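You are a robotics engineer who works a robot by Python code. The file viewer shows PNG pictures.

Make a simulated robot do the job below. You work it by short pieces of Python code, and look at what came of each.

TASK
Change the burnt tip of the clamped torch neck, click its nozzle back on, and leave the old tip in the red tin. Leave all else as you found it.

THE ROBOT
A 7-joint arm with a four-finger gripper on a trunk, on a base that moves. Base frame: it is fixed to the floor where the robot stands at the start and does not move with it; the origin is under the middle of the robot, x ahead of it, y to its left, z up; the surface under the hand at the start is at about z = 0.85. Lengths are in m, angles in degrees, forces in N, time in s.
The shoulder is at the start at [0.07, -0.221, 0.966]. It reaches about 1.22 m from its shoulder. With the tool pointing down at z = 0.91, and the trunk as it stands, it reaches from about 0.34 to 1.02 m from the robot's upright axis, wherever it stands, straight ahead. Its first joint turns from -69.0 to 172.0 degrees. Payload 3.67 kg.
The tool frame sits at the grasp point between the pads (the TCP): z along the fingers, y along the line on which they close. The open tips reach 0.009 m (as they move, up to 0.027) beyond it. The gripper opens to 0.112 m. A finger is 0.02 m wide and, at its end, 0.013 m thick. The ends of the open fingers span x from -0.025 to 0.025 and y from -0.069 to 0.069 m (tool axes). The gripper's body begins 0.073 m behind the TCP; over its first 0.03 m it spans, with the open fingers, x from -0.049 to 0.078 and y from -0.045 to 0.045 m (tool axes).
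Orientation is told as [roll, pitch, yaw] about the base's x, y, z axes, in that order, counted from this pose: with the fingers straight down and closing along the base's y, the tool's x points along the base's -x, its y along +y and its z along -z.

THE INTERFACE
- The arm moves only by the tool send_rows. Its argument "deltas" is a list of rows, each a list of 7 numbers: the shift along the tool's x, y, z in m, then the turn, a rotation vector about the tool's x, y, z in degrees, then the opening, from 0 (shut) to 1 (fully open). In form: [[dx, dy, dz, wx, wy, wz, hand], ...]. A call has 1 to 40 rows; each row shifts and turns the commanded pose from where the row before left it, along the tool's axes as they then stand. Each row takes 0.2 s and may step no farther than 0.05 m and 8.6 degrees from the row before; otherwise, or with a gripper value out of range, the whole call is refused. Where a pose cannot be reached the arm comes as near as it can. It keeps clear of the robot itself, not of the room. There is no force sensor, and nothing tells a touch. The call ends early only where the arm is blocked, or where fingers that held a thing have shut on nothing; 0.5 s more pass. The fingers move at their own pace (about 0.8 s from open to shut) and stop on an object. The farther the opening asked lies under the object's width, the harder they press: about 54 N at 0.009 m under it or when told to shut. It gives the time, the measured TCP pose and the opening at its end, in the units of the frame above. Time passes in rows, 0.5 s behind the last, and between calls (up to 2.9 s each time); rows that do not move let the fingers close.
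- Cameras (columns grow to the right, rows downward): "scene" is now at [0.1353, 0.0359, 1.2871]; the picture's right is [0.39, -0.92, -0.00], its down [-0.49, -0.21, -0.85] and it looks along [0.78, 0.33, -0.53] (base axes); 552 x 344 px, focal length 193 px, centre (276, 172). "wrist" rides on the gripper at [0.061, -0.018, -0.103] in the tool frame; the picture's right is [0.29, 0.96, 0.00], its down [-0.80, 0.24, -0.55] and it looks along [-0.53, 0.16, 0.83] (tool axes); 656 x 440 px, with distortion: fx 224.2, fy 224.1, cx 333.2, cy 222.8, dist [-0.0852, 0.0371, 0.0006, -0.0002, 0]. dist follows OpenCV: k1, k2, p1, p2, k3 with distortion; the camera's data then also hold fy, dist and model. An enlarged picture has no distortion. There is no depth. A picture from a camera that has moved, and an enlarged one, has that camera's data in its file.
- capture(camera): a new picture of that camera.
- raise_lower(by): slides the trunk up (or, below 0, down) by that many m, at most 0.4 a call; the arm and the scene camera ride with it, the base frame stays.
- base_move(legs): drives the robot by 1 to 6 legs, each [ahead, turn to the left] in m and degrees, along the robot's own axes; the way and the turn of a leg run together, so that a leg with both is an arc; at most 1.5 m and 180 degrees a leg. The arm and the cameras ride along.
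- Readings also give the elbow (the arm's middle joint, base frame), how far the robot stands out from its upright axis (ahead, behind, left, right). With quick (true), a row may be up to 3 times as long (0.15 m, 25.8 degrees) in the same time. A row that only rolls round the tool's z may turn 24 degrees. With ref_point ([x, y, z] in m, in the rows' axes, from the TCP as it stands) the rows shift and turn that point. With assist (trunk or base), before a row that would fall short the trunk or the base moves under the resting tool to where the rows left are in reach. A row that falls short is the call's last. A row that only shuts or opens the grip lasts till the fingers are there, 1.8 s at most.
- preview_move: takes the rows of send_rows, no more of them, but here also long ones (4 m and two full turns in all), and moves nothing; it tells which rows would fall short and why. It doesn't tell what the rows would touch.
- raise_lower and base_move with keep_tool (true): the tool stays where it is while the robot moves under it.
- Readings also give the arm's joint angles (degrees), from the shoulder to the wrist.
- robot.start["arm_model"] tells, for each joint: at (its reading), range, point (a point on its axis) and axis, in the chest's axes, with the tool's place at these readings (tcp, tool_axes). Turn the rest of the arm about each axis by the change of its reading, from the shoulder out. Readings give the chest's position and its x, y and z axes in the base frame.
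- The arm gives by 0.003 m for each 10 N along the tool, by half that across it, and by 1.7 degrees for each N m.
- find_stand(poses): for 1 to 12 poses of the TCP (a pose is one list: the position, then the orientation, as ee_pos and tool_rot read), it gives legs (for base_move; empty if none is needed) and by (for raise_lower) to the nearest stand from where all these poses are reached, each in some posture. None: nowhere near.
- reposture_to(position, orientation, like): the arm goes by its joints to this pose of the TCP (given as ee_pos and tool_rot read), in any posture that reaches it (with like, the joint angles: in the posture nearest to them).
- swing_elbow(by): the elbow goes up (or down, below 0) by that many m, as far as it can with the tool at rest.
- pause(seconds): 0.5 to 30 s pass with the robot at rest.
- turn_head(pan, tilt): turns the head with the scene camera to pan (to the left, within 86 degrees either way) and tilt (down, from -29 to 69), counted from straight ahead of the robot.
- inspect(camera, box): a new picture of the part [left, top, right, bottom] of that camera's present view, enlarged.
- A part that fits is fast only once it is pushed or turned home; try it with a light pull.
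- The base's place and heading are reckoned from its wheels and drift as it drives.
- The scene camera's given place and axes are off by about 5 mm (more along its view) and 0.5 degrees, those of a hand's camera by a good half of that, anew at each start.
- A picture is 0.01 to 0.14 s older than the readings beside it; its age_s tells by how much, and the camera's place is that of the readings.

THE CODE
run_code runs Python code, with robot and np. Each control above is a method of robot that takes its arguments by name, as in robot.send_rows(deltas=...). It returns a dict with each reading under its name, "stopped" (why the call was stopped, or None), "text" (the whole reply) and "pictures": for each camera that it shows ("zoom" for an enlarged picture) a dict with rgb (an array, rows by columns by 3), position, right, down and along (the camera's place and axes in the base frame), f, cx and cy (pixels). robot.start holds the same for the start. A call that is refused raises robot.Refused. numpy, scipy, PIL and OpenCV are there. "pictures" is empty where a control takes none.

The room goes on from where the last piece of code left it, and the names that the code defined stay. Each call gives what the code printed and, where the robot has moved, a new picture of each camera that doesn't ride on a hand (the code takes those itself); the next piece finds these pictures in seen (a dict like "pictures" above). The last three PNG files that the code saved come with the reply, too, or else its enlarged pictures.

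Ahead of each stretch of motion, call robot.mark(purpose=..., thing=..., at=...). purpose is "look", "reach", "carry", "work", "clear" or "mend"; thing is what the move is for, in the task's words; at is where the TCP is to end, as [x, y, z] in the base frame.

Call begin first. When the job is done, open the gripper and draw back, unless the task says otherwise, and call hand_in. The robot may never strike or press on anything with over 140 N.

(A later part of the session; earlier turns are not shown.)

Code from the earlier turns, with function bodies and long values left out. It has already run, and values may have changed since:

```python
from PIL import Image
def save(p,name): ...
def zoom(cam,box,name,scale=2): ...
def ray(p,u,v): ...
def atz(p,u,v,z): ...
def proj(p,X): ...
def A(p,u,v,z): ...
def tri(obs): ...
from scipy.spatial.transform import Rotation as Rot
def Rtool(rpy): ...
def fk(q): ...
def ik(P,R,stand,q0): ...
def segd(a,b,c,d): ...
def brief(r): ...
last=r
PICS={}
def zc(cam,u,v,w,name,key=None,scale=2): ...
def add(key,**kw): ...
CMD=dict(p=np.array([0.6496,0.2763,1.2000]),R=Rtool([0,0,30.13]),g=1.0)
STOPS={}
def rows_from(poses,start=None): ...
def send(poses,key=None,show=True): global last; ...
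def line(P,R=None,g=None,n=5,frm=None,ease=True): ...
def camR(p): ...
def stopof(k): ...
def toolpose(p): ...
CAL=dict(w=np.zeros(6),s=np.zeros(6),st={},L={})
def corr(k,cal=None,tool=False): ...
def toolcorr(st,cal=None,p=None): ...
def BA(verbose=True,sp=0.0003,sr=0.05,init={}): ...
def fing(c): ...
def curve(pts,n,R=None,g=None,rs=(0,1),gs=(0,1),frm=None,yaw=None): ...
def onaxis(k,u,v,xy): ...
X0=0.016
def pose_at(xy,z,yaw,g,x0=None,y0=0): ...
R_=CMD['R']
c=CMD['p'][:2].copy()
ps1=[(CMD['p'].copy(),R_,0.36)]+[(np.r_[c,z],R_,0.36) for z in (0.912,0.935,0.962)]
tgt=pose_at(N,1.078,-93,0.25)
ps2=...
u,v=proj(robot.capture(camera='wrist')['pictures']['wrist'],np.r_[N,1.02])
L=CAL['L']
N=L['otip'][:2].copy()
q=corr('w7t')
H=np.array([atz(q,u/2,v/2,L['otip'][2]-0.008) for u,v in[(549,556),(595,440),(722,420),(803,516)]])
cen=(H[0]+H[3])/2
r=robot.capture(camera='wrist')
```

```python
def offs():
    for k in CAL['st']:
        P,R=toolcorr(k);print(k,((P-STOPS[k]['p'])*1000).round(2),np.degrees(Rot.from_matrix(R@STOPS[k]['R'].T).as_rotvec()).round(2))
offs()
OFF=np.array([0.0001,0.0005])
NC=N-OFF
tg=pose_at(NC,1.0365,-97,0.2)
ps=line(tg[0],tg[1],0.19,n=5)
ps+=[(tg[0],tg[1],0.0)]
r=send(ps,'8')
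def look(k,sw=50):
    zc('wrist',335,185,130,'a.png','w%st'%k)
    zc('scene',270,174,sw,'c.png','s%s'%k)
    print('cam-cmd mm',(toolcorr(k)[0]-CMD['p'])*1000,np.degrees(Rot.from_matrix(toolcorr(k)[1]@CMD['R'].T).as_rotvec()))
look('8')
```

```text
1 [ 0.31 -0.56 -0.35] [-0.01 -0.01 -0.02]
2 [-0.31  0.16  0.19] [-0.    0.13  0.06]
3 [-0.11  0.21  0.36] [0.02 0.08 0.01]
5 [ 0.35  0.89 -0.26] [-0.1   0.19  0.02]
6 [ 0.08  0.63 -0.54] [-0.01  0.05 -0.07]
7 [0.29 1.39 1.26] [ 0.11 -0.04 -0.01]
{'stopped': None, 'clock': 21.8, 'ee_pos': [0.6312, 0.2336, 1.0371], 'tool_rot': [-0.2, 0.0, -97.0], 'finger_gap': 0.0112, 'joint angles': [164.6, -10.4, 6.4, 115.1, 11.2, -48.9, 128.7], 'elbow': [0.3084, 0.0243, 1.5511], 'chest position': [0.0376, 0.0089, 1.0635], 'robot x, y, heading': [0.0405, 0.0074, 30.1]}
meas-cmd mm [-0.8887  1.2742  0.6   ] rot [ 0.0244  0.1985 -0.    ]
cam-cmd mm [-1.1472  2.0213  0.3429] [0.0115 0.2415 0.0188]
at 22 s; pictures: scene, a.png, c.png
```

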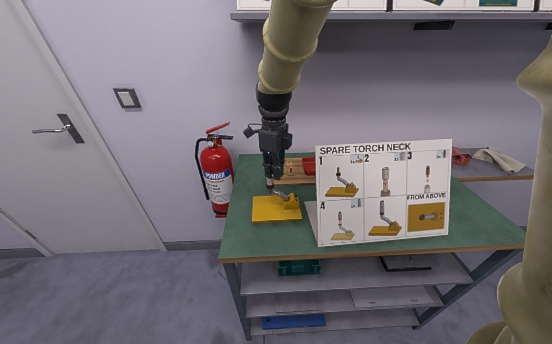

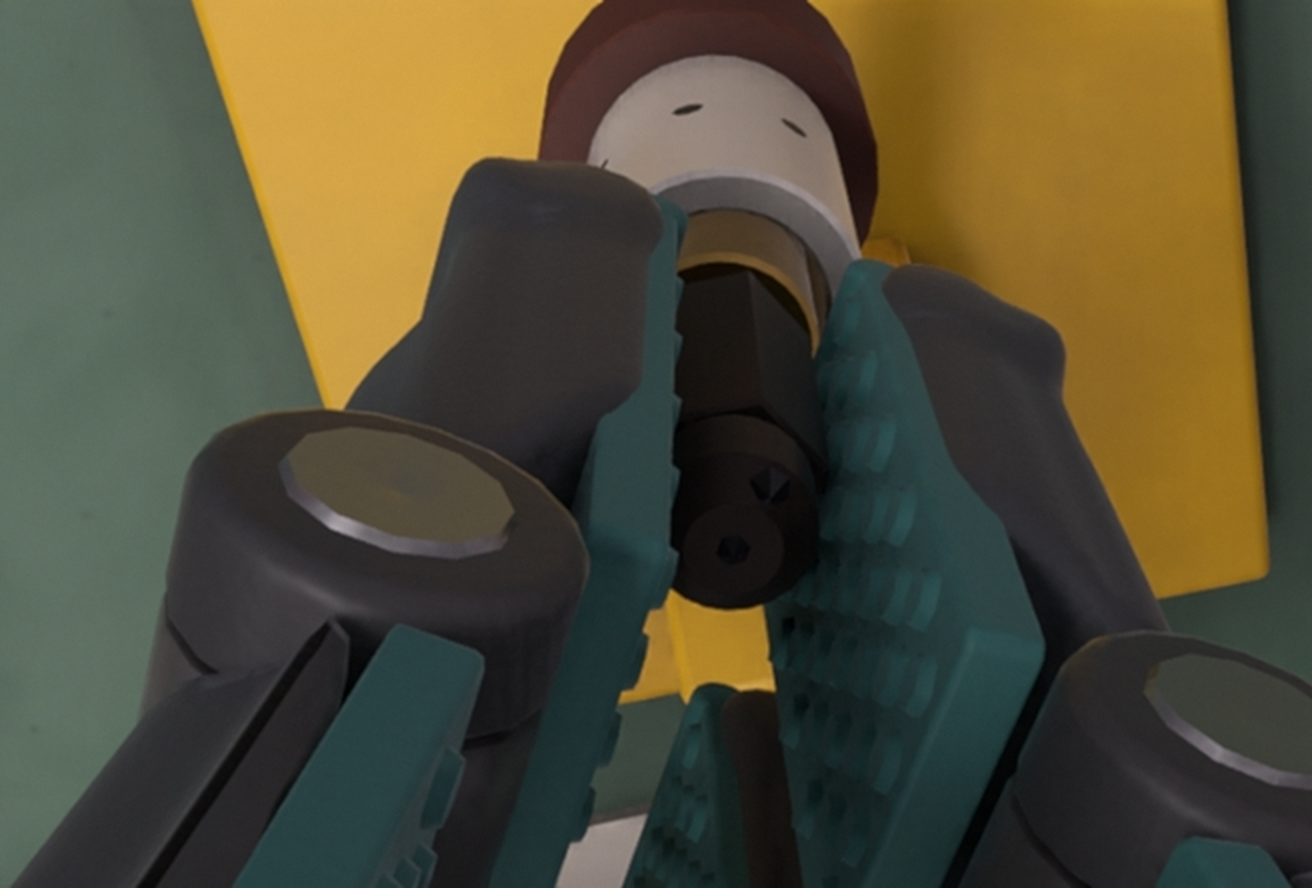

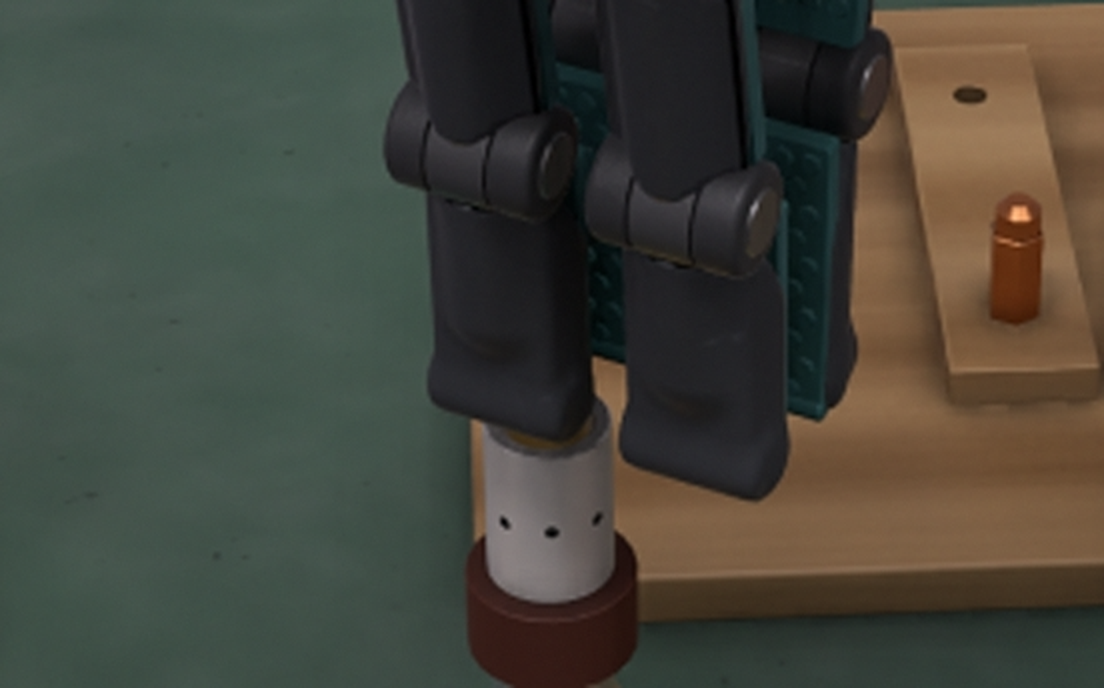

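```python
def toolpt(k,u,v,axis,val):
    o,d=ray(corr(k,tool=True),u/2,v/2); return o+d*(val-o[axis])/d[axis]
P,R=toolcorr('8');print(R.T@(L['otip']-P))
print('tip top',toolpt('w8t',733,549,2,0.0018),toolpt('w8t',733,549,1,0))
print('hex corners top',toolpt('w8t',762,405,2,0.0098),toolpt('w8t',828,470,2,0.0098),'bottom',toolpt('w8t',748,272,2,0.0305))
print('pad corners',toolpt('w8t',688,207,0,0.0247),toolpt('w8t',852,258,0,0.0247),'far',toolpt('w8t',697,683,0,-0.0049))
print('pad top corners',toolpt('w8t',665,550,0,0.0247),toolpt('w8t',968,634,0,0.0247))
print('cap',toolpt('w8t',398,486,0,0.0257))
p=zc('wrist',330,190,330,'a.png','w8f')
r=robot.capture(camera='wrist');print(r['pictures']['wrist']['position'],PICS['w8t']['position']); print(last['text'])
```

```text
[0.0146 0.0014 0.0018]
tip top [0.0151 0.0001 0.0018] [0.0153 0.     0.0015]
hex corners top [0.0199 0.0004 0.0098] [0.0174 0.0051 0.0098] bottom [0.0199 0.0006 0.0305]
pad corners [ 0.0247 -0.0049  0.024 ] [0.0247 0.005  0.0235] far [-0.0049  0.005   0.0236]
pad top corners [ 0.0247 -0.0068 -0.0206] [ 0.0247  0.0063 -0.0208]
cap [ 0.0257 -0.0179 -0.0234]
[0.6206 0.2969 1.1396] [0.6206 0.2969 1.1396]
clock: 21.8
ee_pos: [0.6312, 0.2336, 1.0371]
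tool_rot: [-0.2, 0.0, -97.0]
finger_gap: 0.0112
joint angles: [164.6, -10.4, 6.4, 115.1, 11.2, -48.9, 128.7]
elbow: [0.3084, 0.0243, 1.5511]
joints allow a turn about the tool's z of: [20.0, -360.0]
trunk travel left (down, up): [-0.513, 0.327]
robot x, y, heading: [0.0405, 0.0074, 30.1]
stands out: [0.681, 0.28, 0.3, 0.3]
chest position: [0.0376, 0.0089, 1.0635]
chest axes: [[0.8651, 0.5016, -0.0002], [-0.5016, 0.8651, 0.0002], [0.0003, -0.0001, 1.0]]
head pan, tilt: [-11.0, 35.1]
at 22 s; pictures: a.png
```

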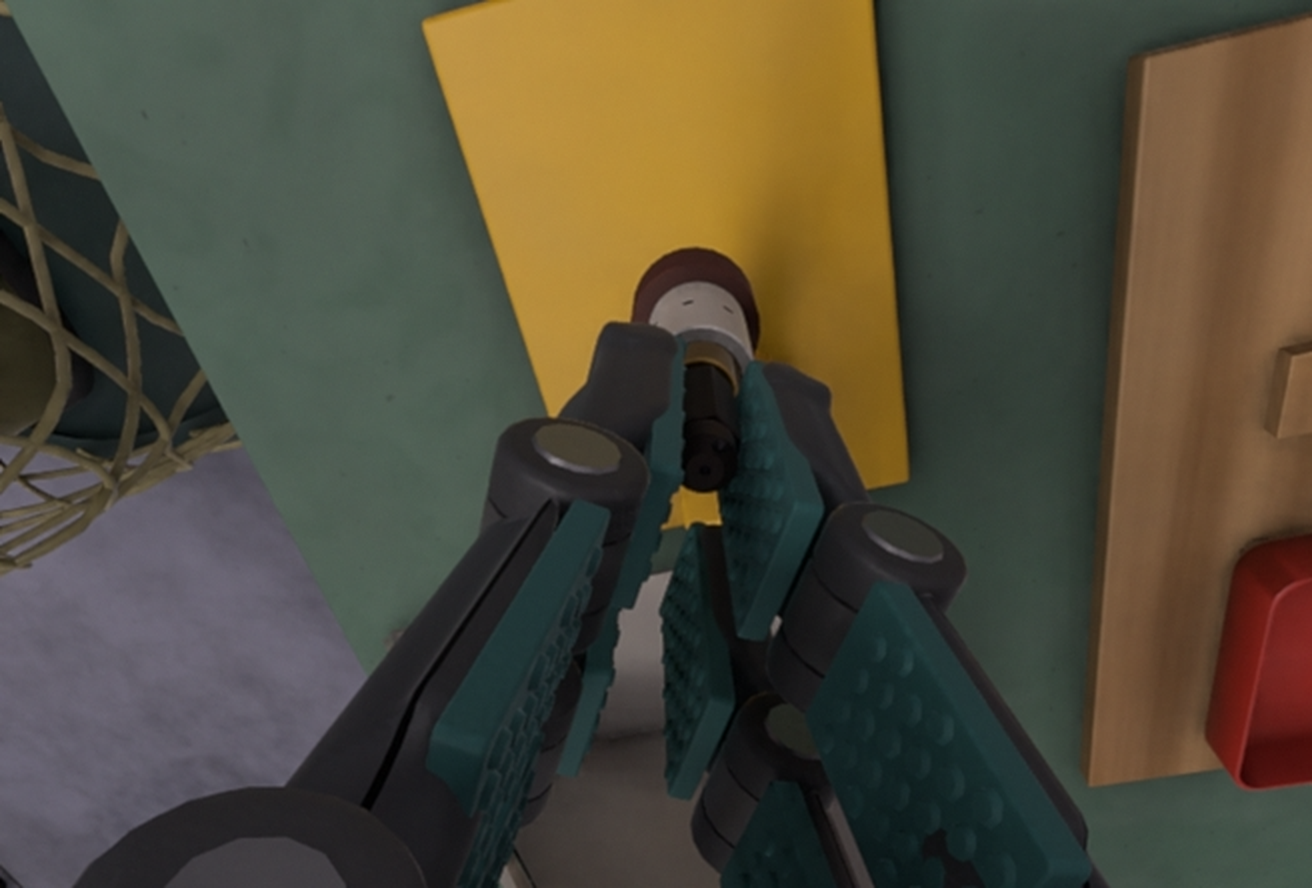

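```python
def turn(deg,dz,ref,key=None,step=16,g=None,pre=[],post=[],preview=False,show=True):
    # deg>0: anticlockwise seen from above; dz>0: up
    global last
    g=CMD['g'] if g is None else g
    n=int(np.ceil(abs(deg)/step))+1
    w=np.ones(n); w[0]=w[-1]=0.5; w/=w.sum()
    rows=list(pre)+[[0,0,float(-dz*a),0,0,float(-deg*a),g] for a in w]+list(post)
    if preview: print(robot.preview_move(deltas=rows,ref_point=list(ref))['text']); return
    r=robot.send_rows(deltas=rows,ref_point=[float(v) for v in ref]); last=r
    ref=np.array(ref)
    for row in rows:
        Q=CMD['p']+CMD['R']@ref+CMD['R']@np.array(row[:3])
        CMD['R']=CMD['R']@Rot.from_rotvec(np.radians(row[3:6])).as_matrix()
        CMD['p']=Q-CMD['R']@ref; CMD['g']=row[6]
    if r['stopped']: print('STOPPED',r['text'])
    if show: brief(r); print('meas-cmd mm',(np.array(r['ee_pos'])-CMD['p'])*1000,'rot',np.degrees(Rot.from_matrix(Rtool(r['tool_rot'])@CMD['R'].T).as_rotvec()))
    if key: STOPS[key]=dict(r={k:v for k,v in r.items() if k!='pictures'},p=CMD['p'].copy(),R=CMD['R'].copy())
    return r
add('w8f',plFL=(421,21),trayFL=(1144,58),blkFL=(1289,349),blkFR=(1278,438),trayFR=(1091,786),plBR=(910,482))
add('w8t',otip=(733,549))
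REF=[0.0148,0.0,0.02]
turn(120,0.0008,REF,step=12,preview=True)
robot.mark(purpose='work',thing='burnt tip',at=[0.6477,0.2545,1.0375])
r=turn(120,0.0008,REF,'9',step=12)
look('9')
p=zc('wrist',330,190,330,'b.png','w9f')
```

```text
every row is in reach
Traceback (most recent call last):
  File "code29", line 25, in <module>
    r=turn(120,0.0008,REF,'9',step=12)
  File "code29", line 10, in turn
    r=robot.send_rows(deltas=rows,ref_point=[float(v) for v in ref]); last=r
Refused: row 2 steps farther than a row can; nothing moved
at 22 s; pictures: scene
```

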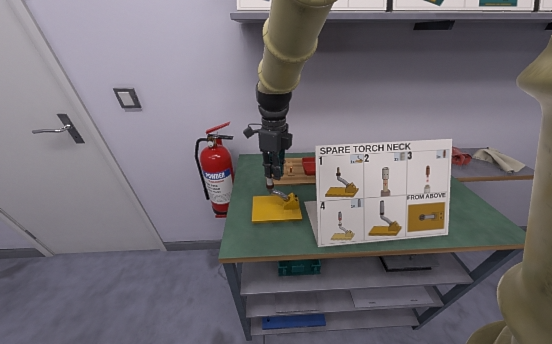

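```python
r=turn(120,0.0008,REF,'9',step=8.5)
look('9')
p=zc('wrist',330,190,330,'b.png','w9f')
```

```text
{'stopped': None, 'clock': 25.4, 'ee_pos': [0.6481, 0.2551, 1.0371], 'tool_rot': [0.1, -0.4, 23.1], 'finger_gap': 0.0112, 'joint angles': [154.3, 15.3, 28.3, 111.6, -30.6, -55.0, 46.7], 'elbow': [0.4847, -0.127, 1.506], 'chest position': [0.0376, 0.0092, 1.0632], 'robot x, y, heading': [0.0405, 0.0074, 30.1]}
meas-cmd mm [ 0.5841  2.3017 -0.2   ] rot [ 0.2486 -0.3289  0.1003]
cam-cmd mm [-0.614   1.7574  0.4171] [ 0.1934 -0.2098  0.1261]
at 25 s; pictures: scene, a.png, c.png, b.png
```

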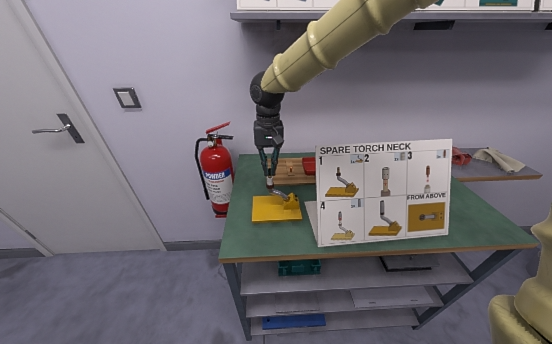

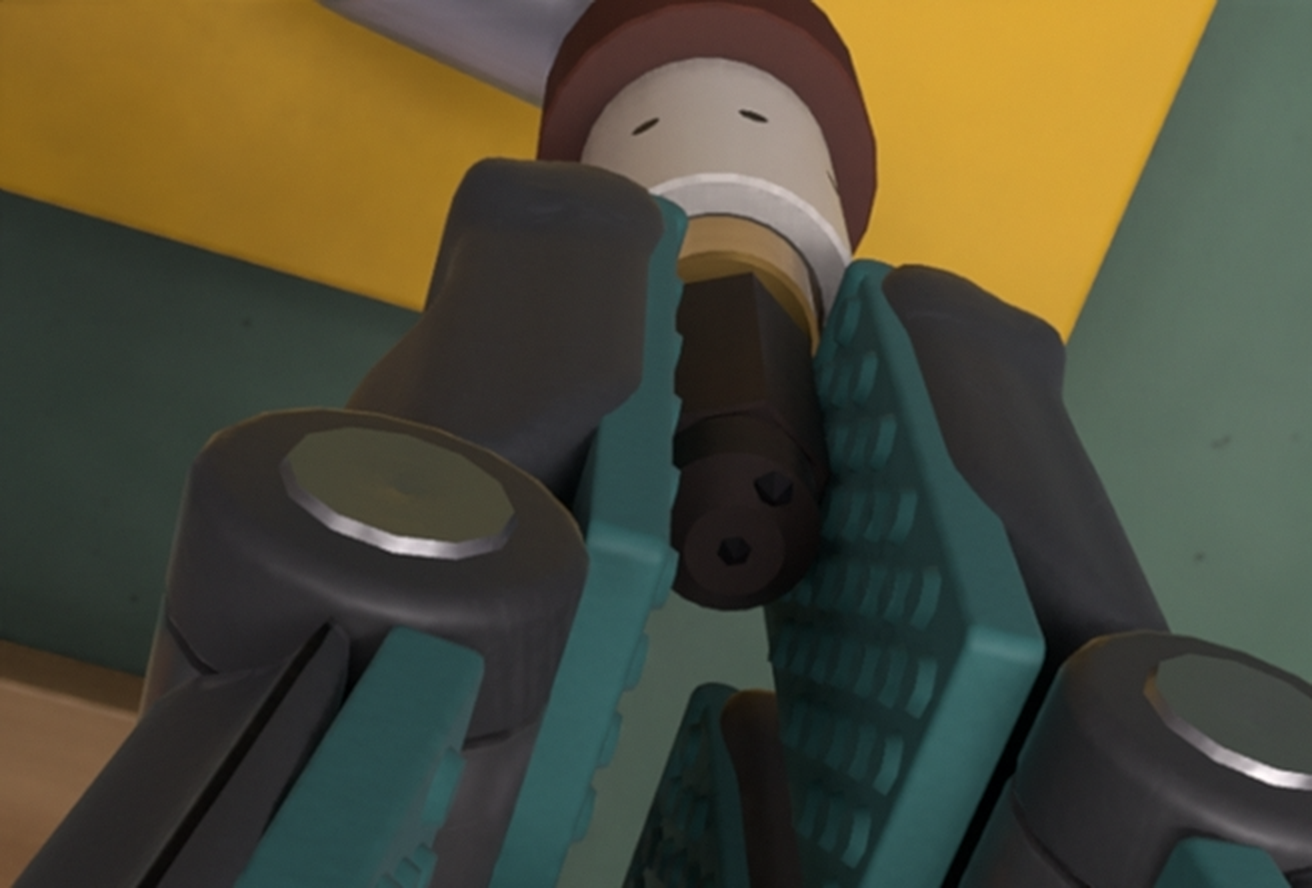

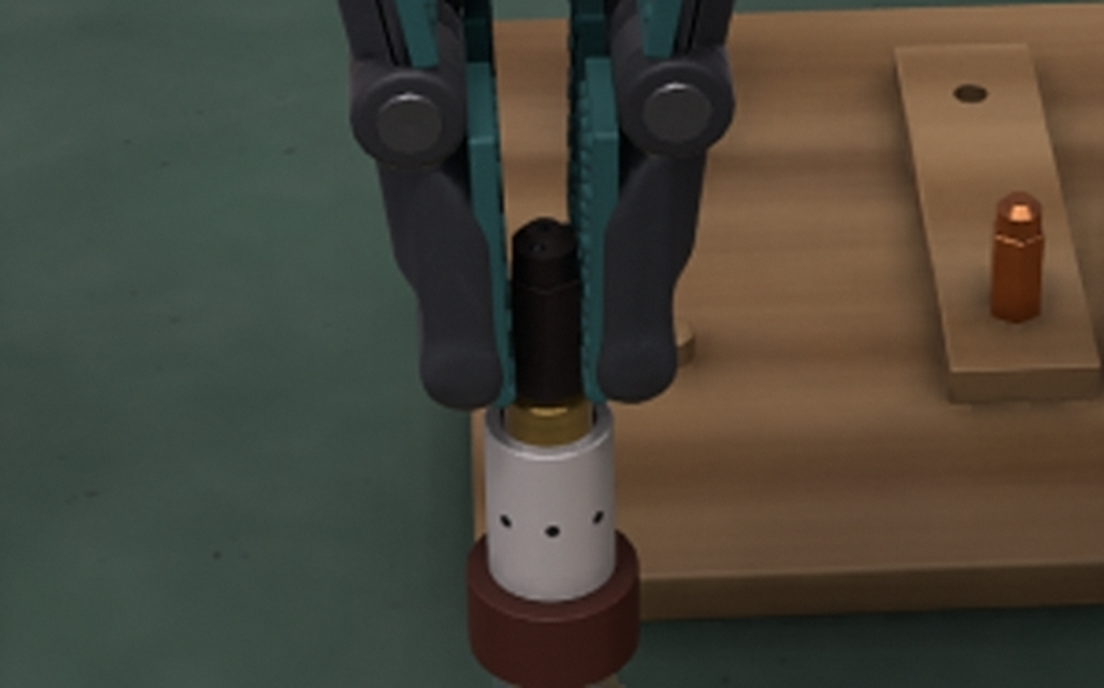

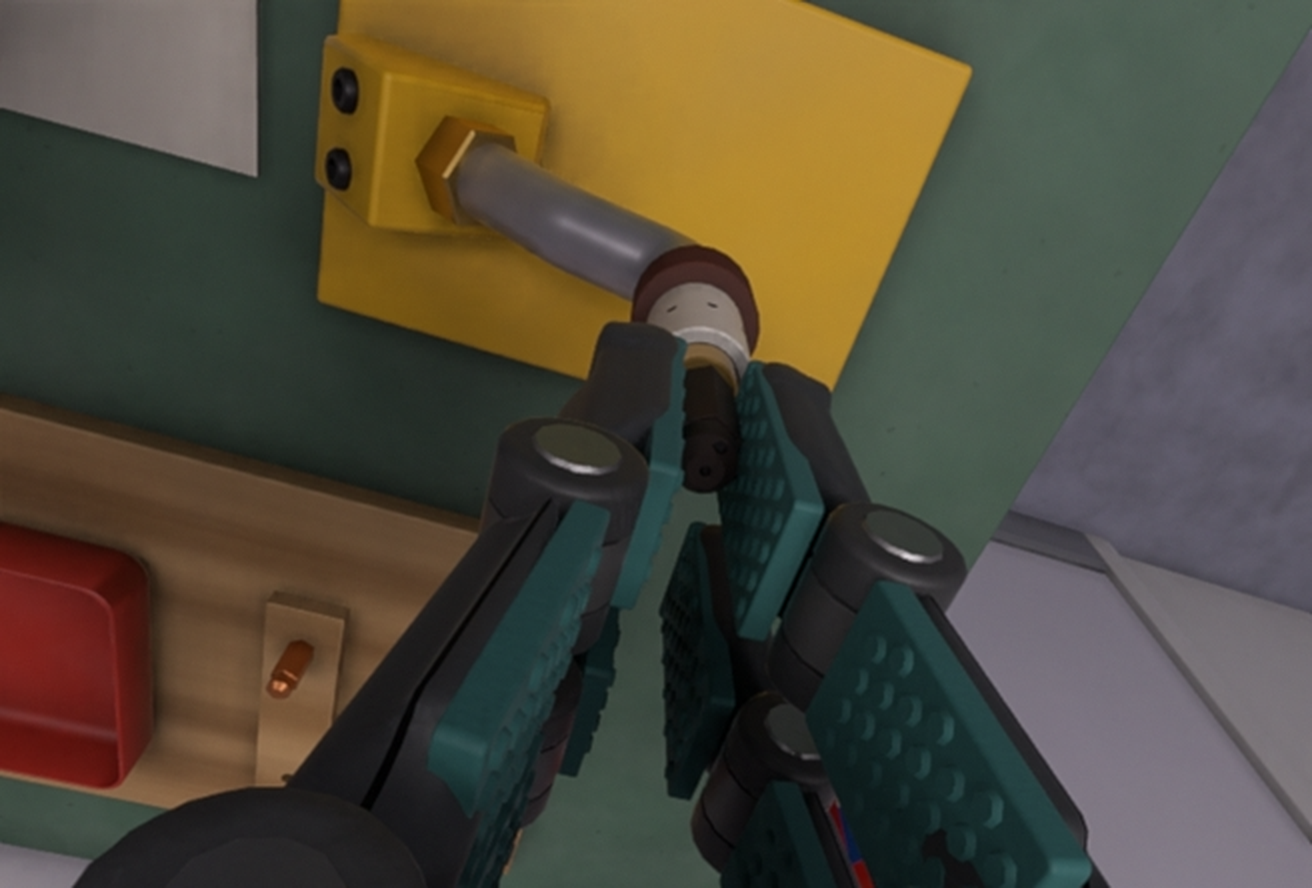

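```python
add('w9f',plFL=(974,68),plBR=(317,300),foot=(258,177),blkFR=(266,601),blkFL=(344,618),ntip=(278,691))
r=send(line(CMD['p']+[0,0,0.003],n=2),'10')
look('10')
```

```text
{'stopped': None, 'clock': 25.9, 'ee_pos': [0.6481, 0.255, 1.0371], 'tool_rot': [0.0, -0.2, 23.0], 'finger_gap': 0.0112, 'joint angles': [154.4, 15.3, 28.3, 111.7, -30.6, -55.0, 46.7], 'elbow': [0.4857, -0.125, 1.5061], 'chest position': [0.0384, 0.0101, 1.0653], 'robot x, y, heading': [0.0405, 0.0074, 30.1]}
meas-cmd mm [ 0.5841  2.2017 -3.2   ] rot [ 0.0781 -0.1841 -0.    ]
cam-cmd mm [-0.6127  1.7226 -2.5482] [ 0.2145 -0.2327  0.0415]
at 26 s; pictures: scene, a.png, c.png
```

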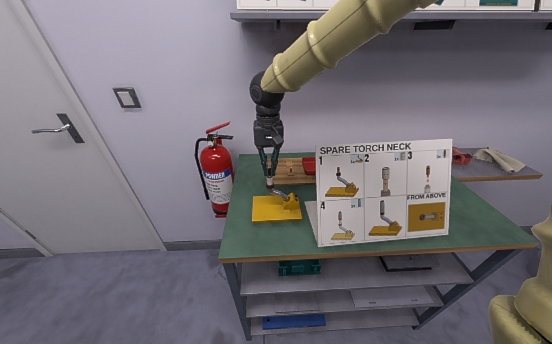

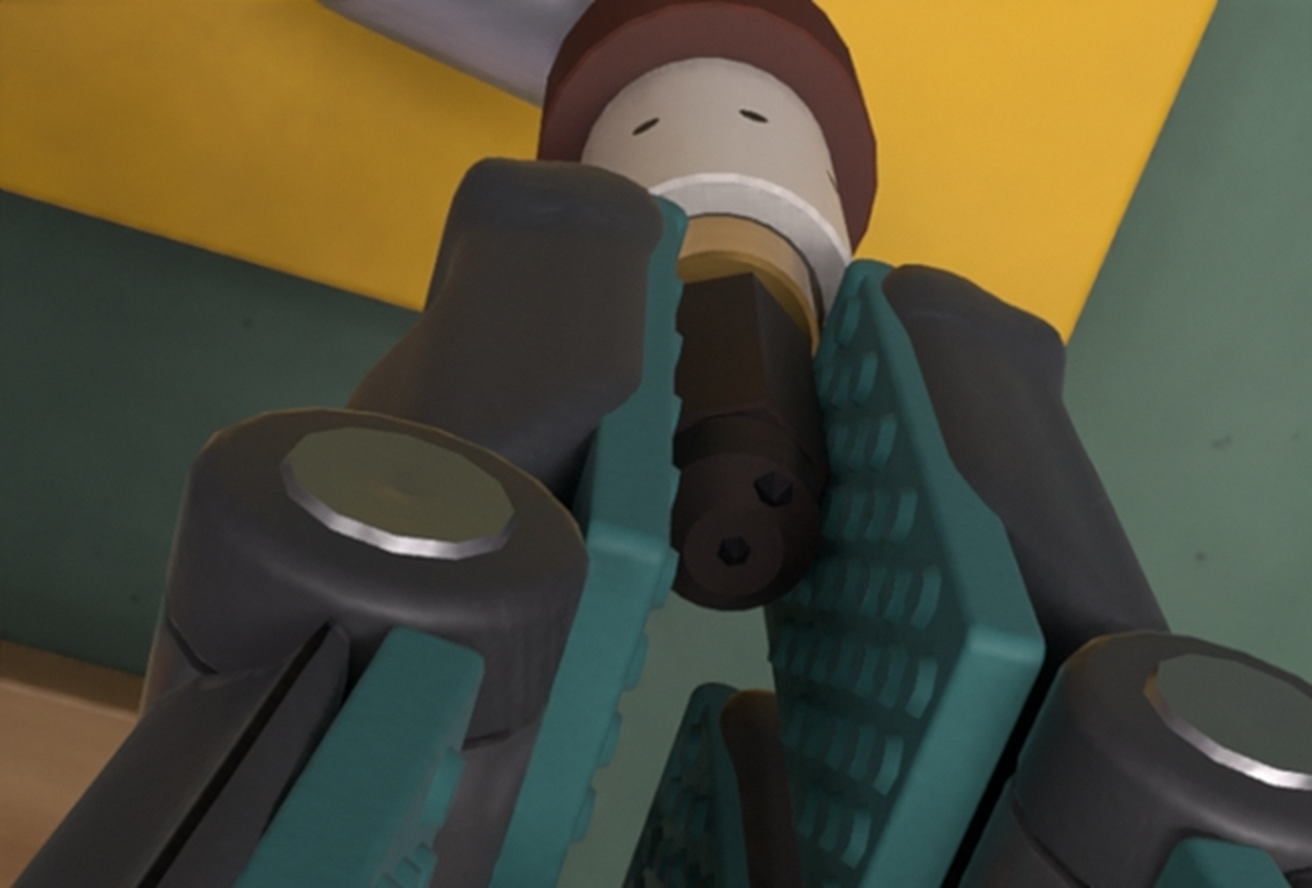

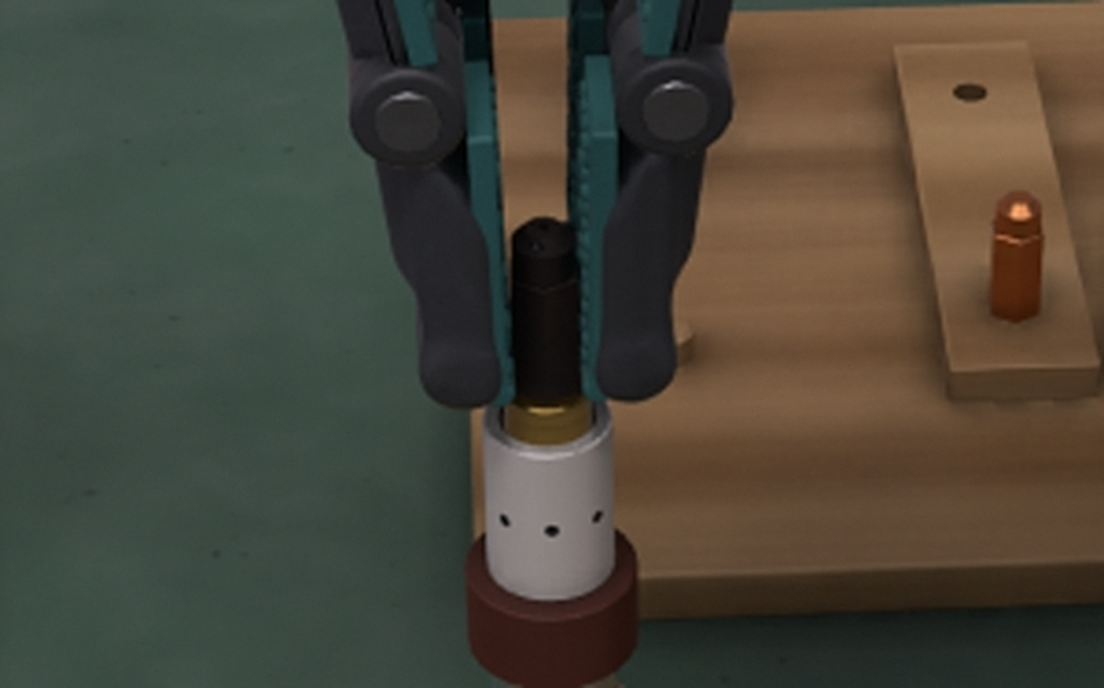

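```python
import cv2
p=zc('wrist',335,185,130,'a.png','w10u')
def shift(k1,k2,box):
    l,t,r_,b=[int(v/2) for v in box]
    a=cv2.cvtColor(PICS[k1]['rgb'],cv2.COLOR_RGB2GRAY).astype(np.float32)[t:b,l:r_];c=cv2.cvtColor(PICS[k2]['rgb'],cv2.COLOR_RGB2GRAY).astype(np.float32)[t:b,l:r_]
    W=np.eye(2,3,dtype=np.float32); cc,W=cv2.findTransformECC(a,c,W,cv2.MOTION_TRANSLATION,(3,200,1e-6)); return W[:,2]*2
print(shift('w9t','w10u',[540,0,880,190]),p['position'],PICS['w9t']['position'])
turn(180,0.0,REF,step=8.5,preview=True)
print(last['text'])
```

```text
[ 0.2519 -0.0792] [0.5977 0.2135 1.1401] [0.5978 0.2135 1.1401]
every row is in reach
clock: 25.9
ee_pos: [0.6481, 0.255, 1.0371]
tool_rot: [0.0, -0.2, 23.0]
finger_gap: 0.0112
joint angles: [154.4, 15.3, 28.3, 111.7, -30.6, -55.0, 46.7]
elbow: [0.4857, -0.125, 1.5061]
joints allow a turn about the tool's z of: [140.0, -250.0]
trunk travel left (down, up): [-0.513, 0.327]
robot x, y, heading: [0.0405, 0.0074, 30.1]
stands out: [0.717, 0.28, 0.3, 0.427]
chest position: [0.0384, 0.0101, 1.0653]
chest axes: [[0.8652, 0.5015, -0.0009], [-0.5015, 0.8652, 0.0001], [0.0008, 0.0004, 1.0]]
head pan, tilt: [-11.0, 35.1]
at 26 s; pictures: scene, a.png
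```

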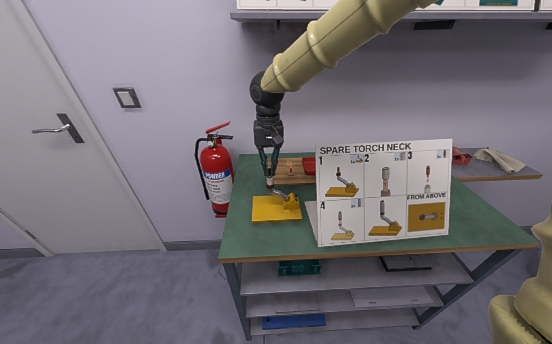

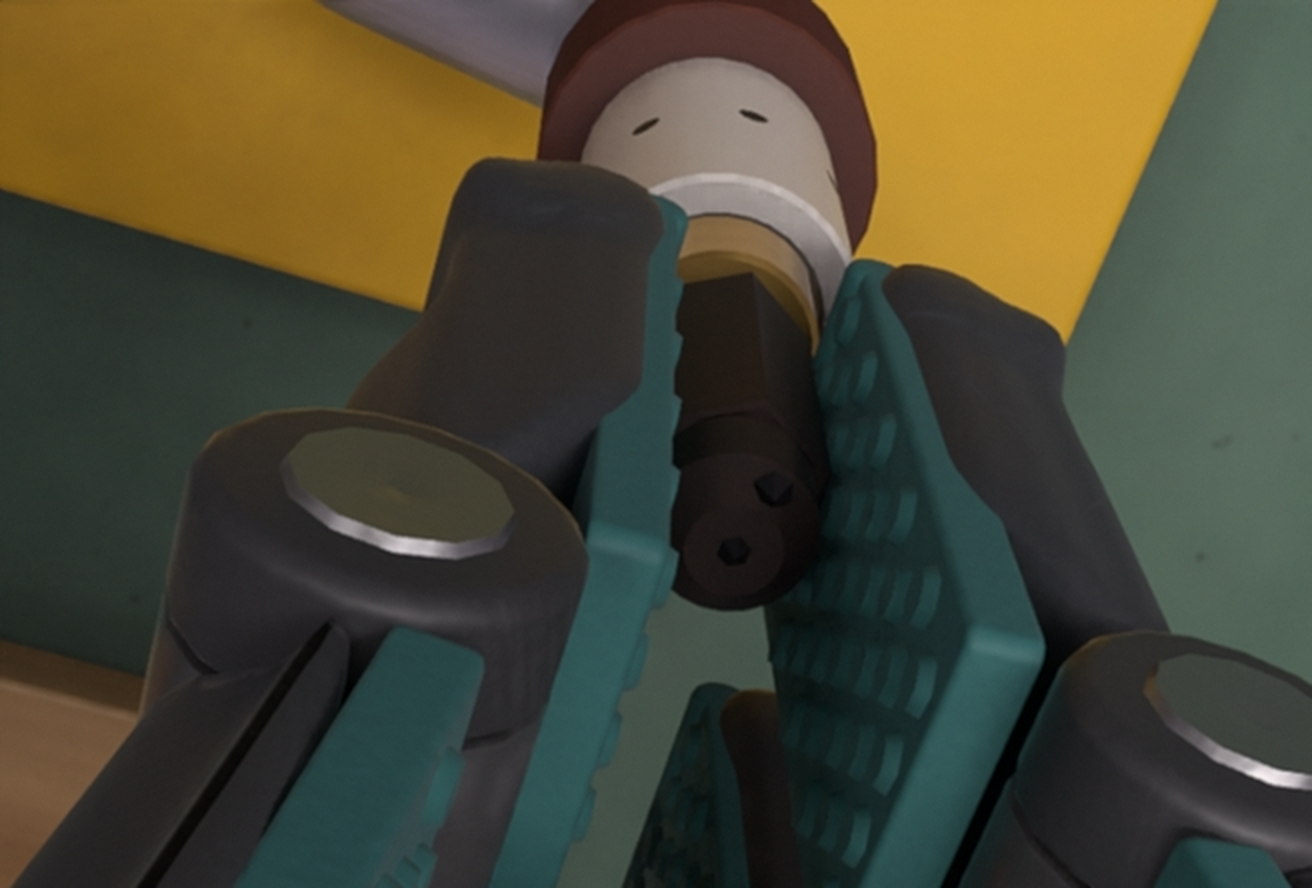

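```python
r=turn(120,-0.0005,REF,'11',step=8.5)
look('11')
p=zc('wrist',330,190,400,'b.png','w11f')
```

```text
{'stopped': None, 'clock': 29.5, 'ee_pos': [0.6203, 0.2582, 1.0384], 'tool_rot': [0.1, -0.4, 143.1], 'finger_gap': 0.0112, 'joint angles': [139.1, 31.9, 53.1, 113.7, -53.5, -70.9, -51.2], 'elbow': [0.6105, -0.2048, 1.3963], 'chest position': [0.0382, 0.0101, 1.0654], 'robot x, y, heading': [0.0405, 0.0074, 30.1]}
meas-cmd mm [-1.7726  2.2777 -1.4   ] rot [0.1605 0.3798 0.1003]
cam-cmd mm [-0.0248  2.2911 -1.0127] [0.1369 0.4153 0.1019]
at 29 s; pictures: scene, a.png, c.png, b.png
```

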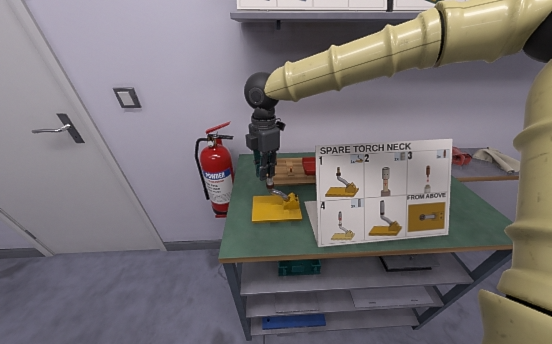

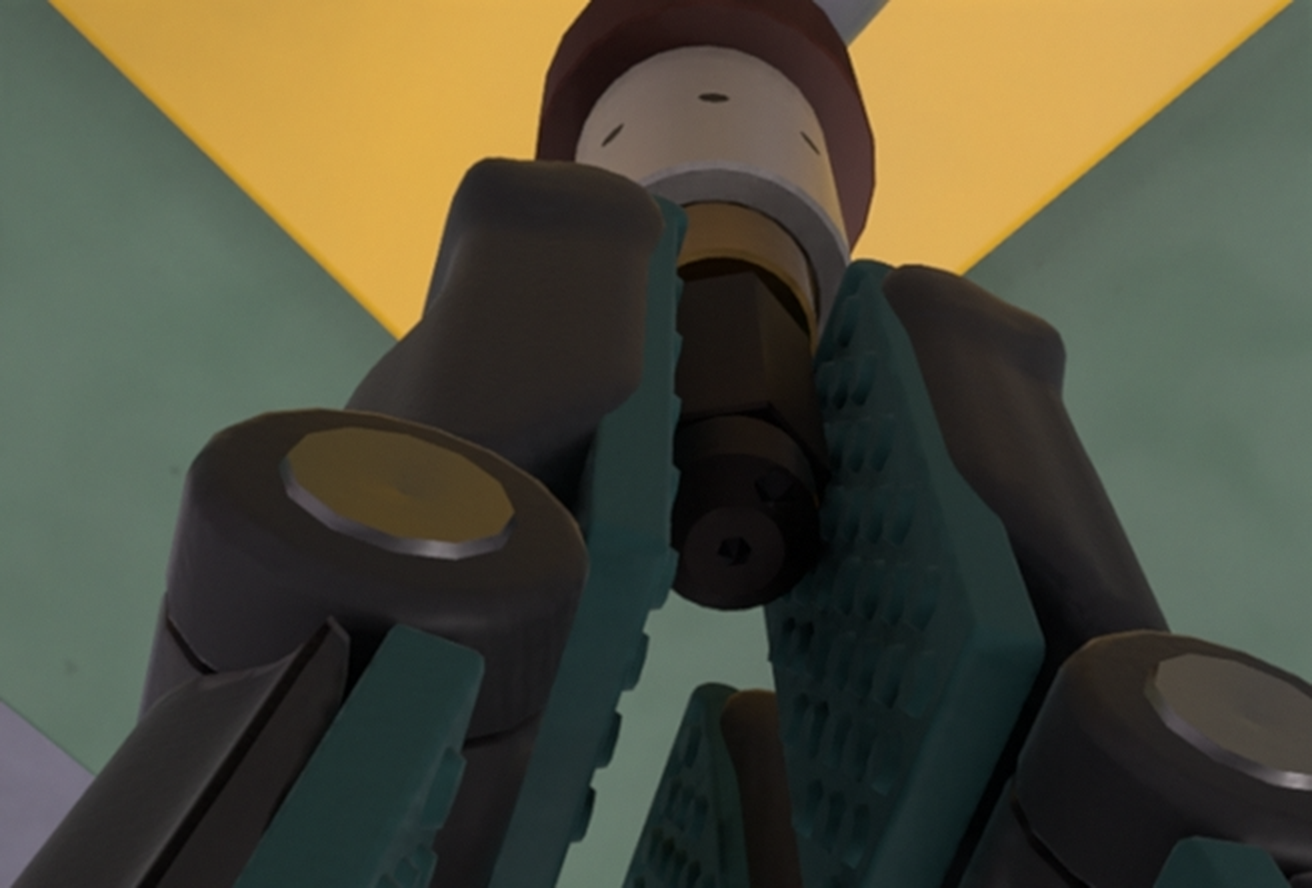

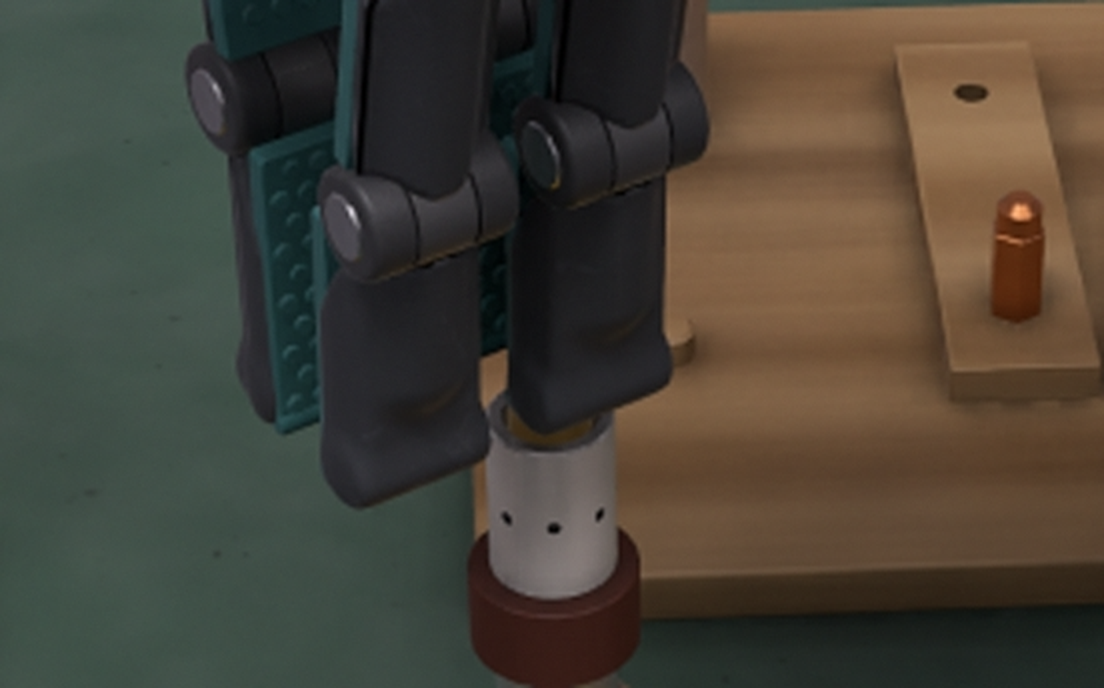

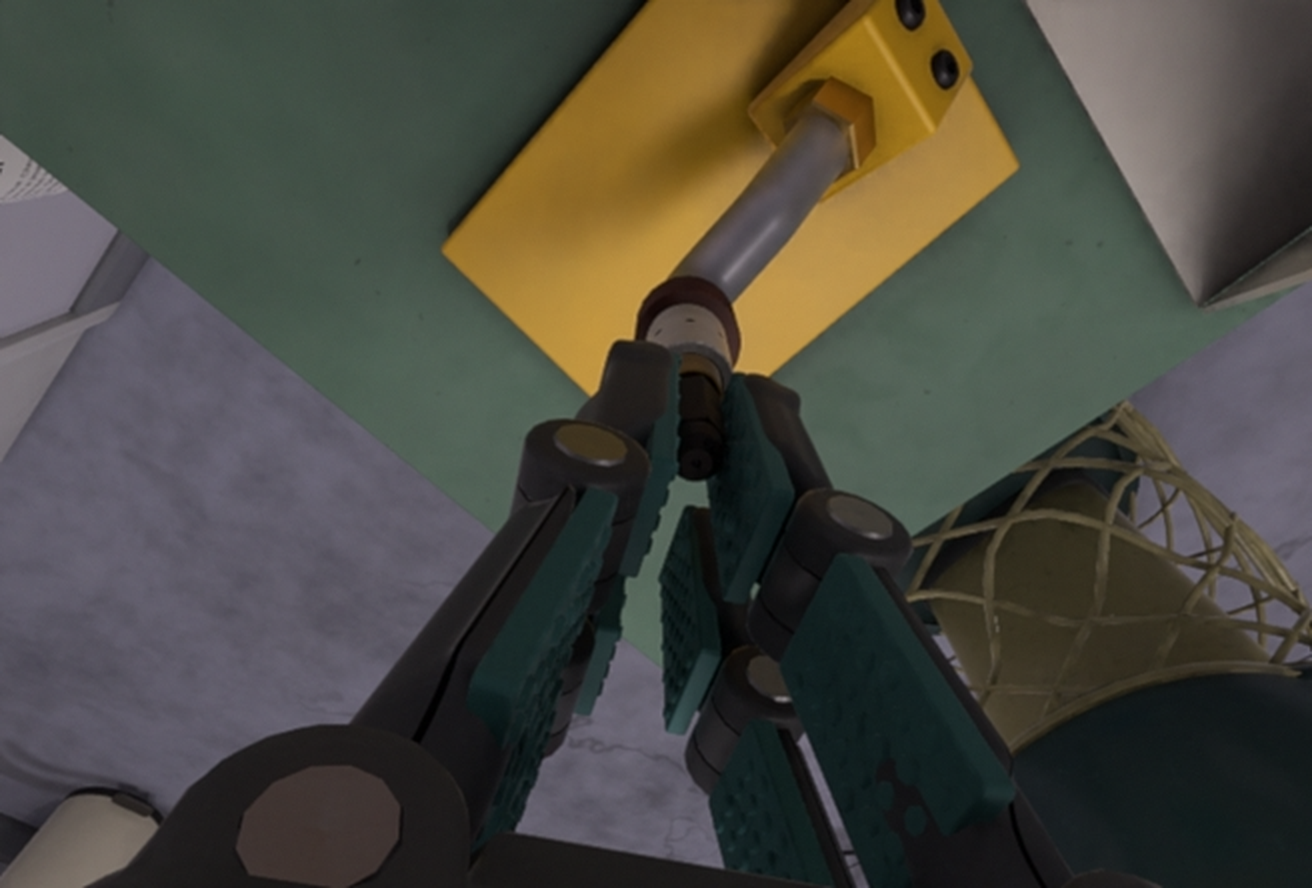

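```python
add('w11f',plBL=(440,250),plFR=(1020,167))
turn(120,0.0012,REF,step=8.5,preview=True)
r=turn(120,0.0012,REF,'12',step=8.5)
look('12')
p=zc('wrist',330,190,400,'b.png','w12f')
```

```text
every row is in reach
{'stopped': None, 'clock': 32.9, 'ee_pos': [0.6323, 0.2328, 1.0383], 'tool_rot': [-0.3, -0.4, -97.2], 'finger_gap': 0.0112, 'joint angles': [125.4, 40.8, 70.5, 114.8, -63.9, -84.1, -164.8], 'elbow': [0.669, -0.2443, 1.2961], 'chest position': [0.04, 0.0092, 1.0657], 'robot x, y, heading': [0.0405, 0.0074, 30.1]}
meas-cmd mm [ 0.2113  0.4742 -2.7   ] rot [-0.3599  0.3471 -0.201 ]
cam-cmd mm [ 0.2317  1.352  -2.4167] [-0.3971  0.292  -0.1921]
at 33 s; pictures: scene, a.png, c.png, b.png
```

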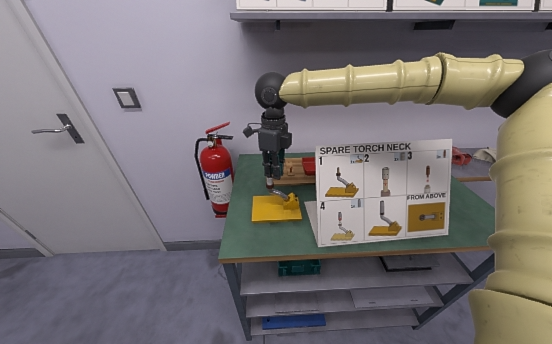

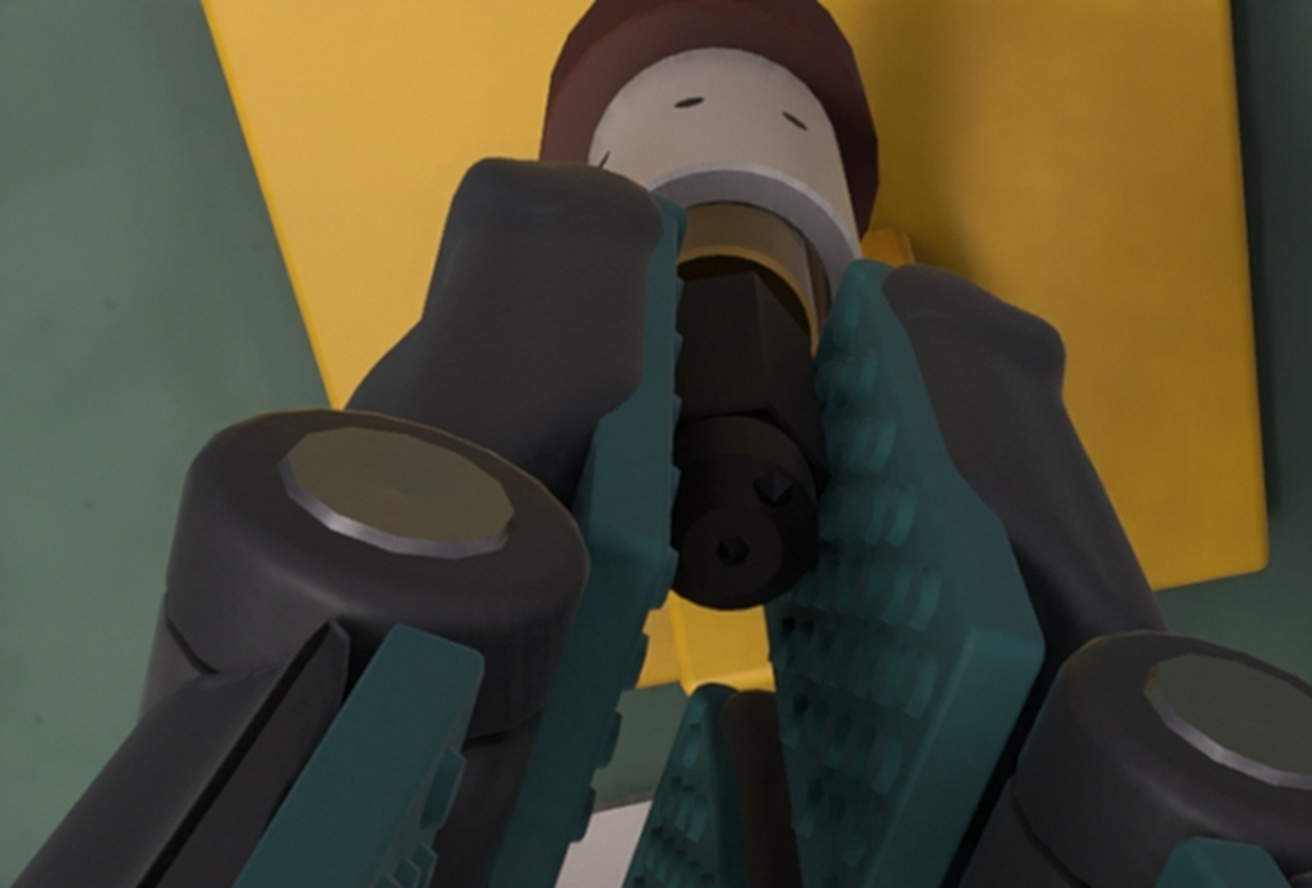

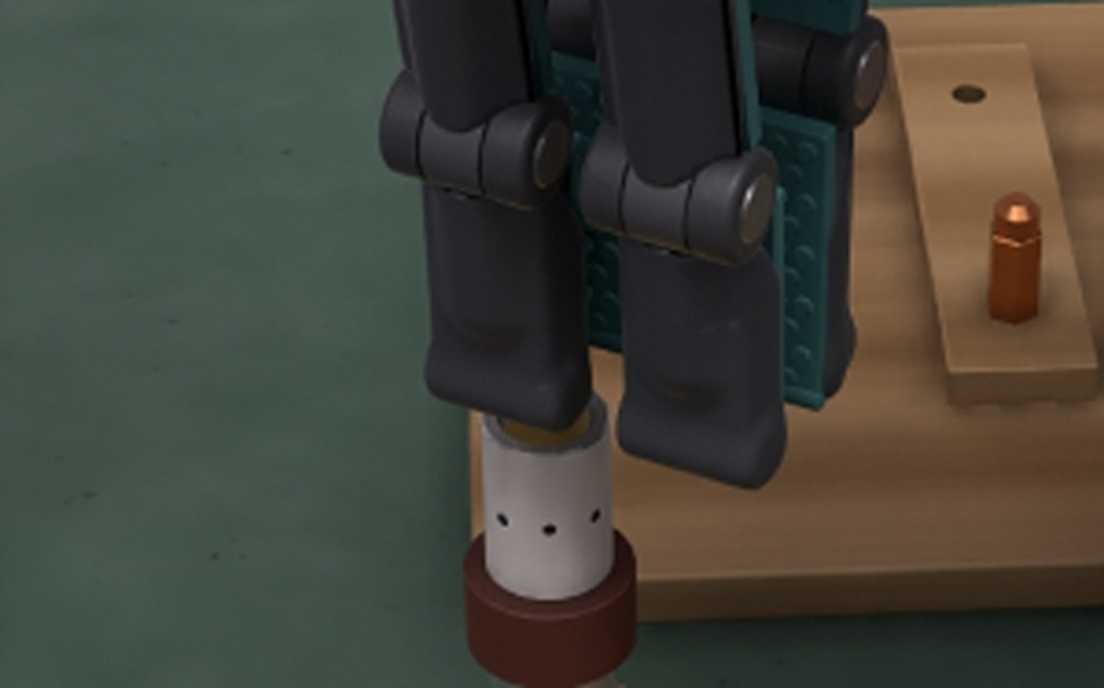

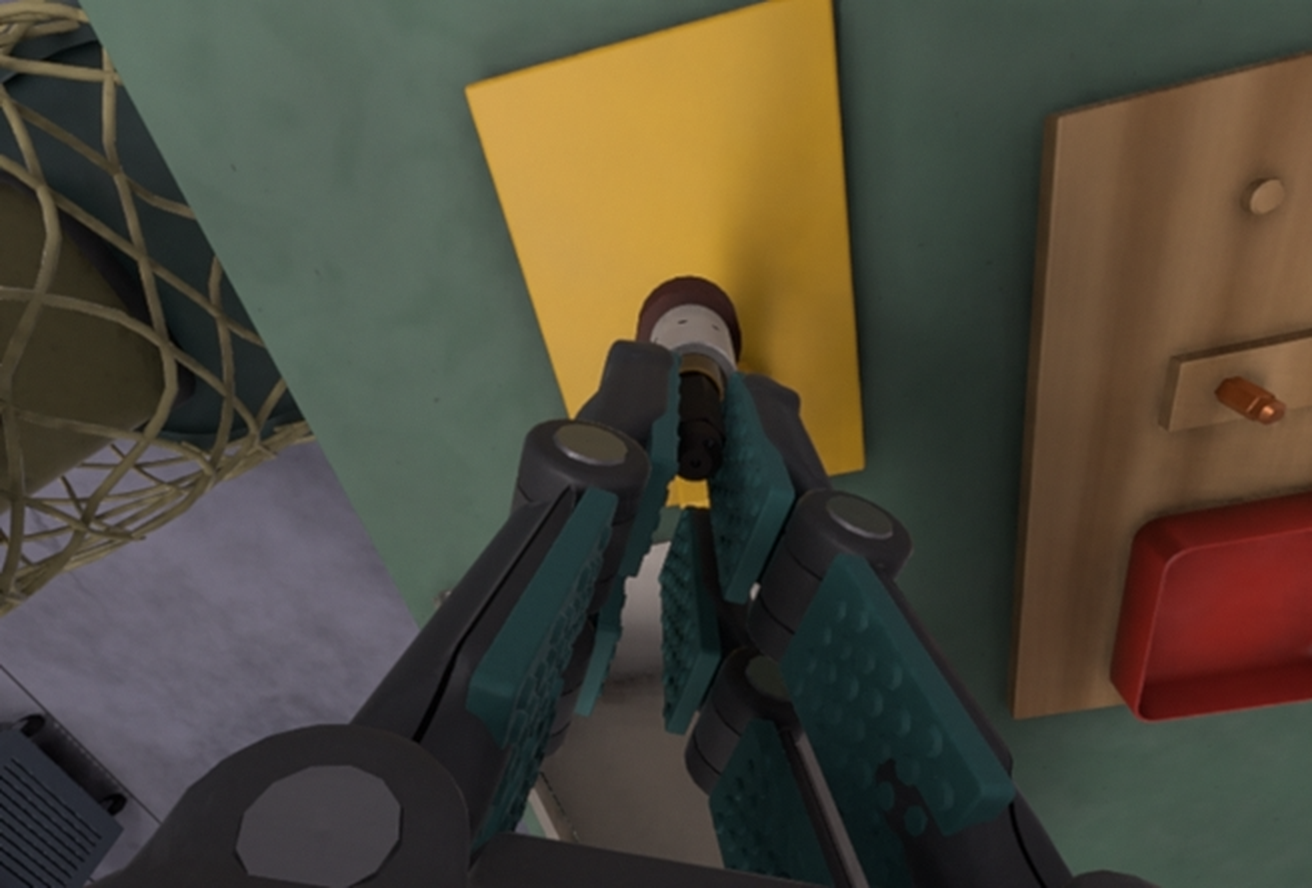

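```python
add('w12f',plFL=(465,87),trayFL=(1059,117),pegS=(1268,195),blkFL=(1181,360),blkFR=(1168,430),trayFR=(1014,719),plBR=(864,469),ntip=(1275,413))
def crop(k,box,s=4,gam=0.55):
    l,t,r_,b=[int(v/2) for v in box]; a=(PICS[k]['rgb'][t:b,l:r_]/255.)**gam*255
    return cv2.resize(a.astype(np.uint8),None,fx=s,fy=s,interpolation=cv2.INTER_CUBIC)
cs=[crop(k,[660,160,860,360],6) for k in('w8t','w9t','w11t','w12t')]
Image.fromarray(np.vstack([np.hstack(cs[:2]),np.hstack(cs[2:])])).save('a.png')
BA(sp=0.0006,sr=0.06,verbose=False); offs()
for k in ('8','9','11','12'):
    P,R=toolcorr(k);print(k,P+R@REF)
print(CAL['w'][:3]*1000,np.degrees(CAL['w'][3:]),CAL['L']['otip'],CAL['L']['ntip'])
```

```text
1 [-0.1  -0.31 -0.33] [ 0.02 -0.02 -0.  ]
2 [-0.54  0.4   0.15] [-0.    0.14  0.08]
3 [-0.44  0.32  0.4 ] [0.02 0.09 0.02]
5 [ 0.31  1.16 -0.6 ] [-0.1   0.19  0.01]
6 [-0.03  0.74 -0.83] [-0.    0.05 -0.07]
7 [-0.01  1.2   1.22] [ 0.1  -0.04  0.01]
8 [-0.3   1.49  0.82] [ 0.03  0.23 -0.04]
9 [0.17 1.43 0.54] [ 0.18 -0.24  0.11]
11 [ 0.    2.18 -1.14] [0.13 0.41 0.11]
12 [-0.04  1.49 -2.17] [-0.37  0.3  -0.18]
8 [0.6335 0.2485 1.0173]
9 [0.6342 0.2485 1.0178]
11 [0.6338 0.2493 1.0186]
12 [0.6338 0.2484 1.0187]
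[ 2.3621 -1.2608  1.0469] [-0.0626 -0.1238  0.1308] [0.6337 0.2487 1.0353] [0.8582 0.235  0.8965]
at 33 s; pictures: a.png
```

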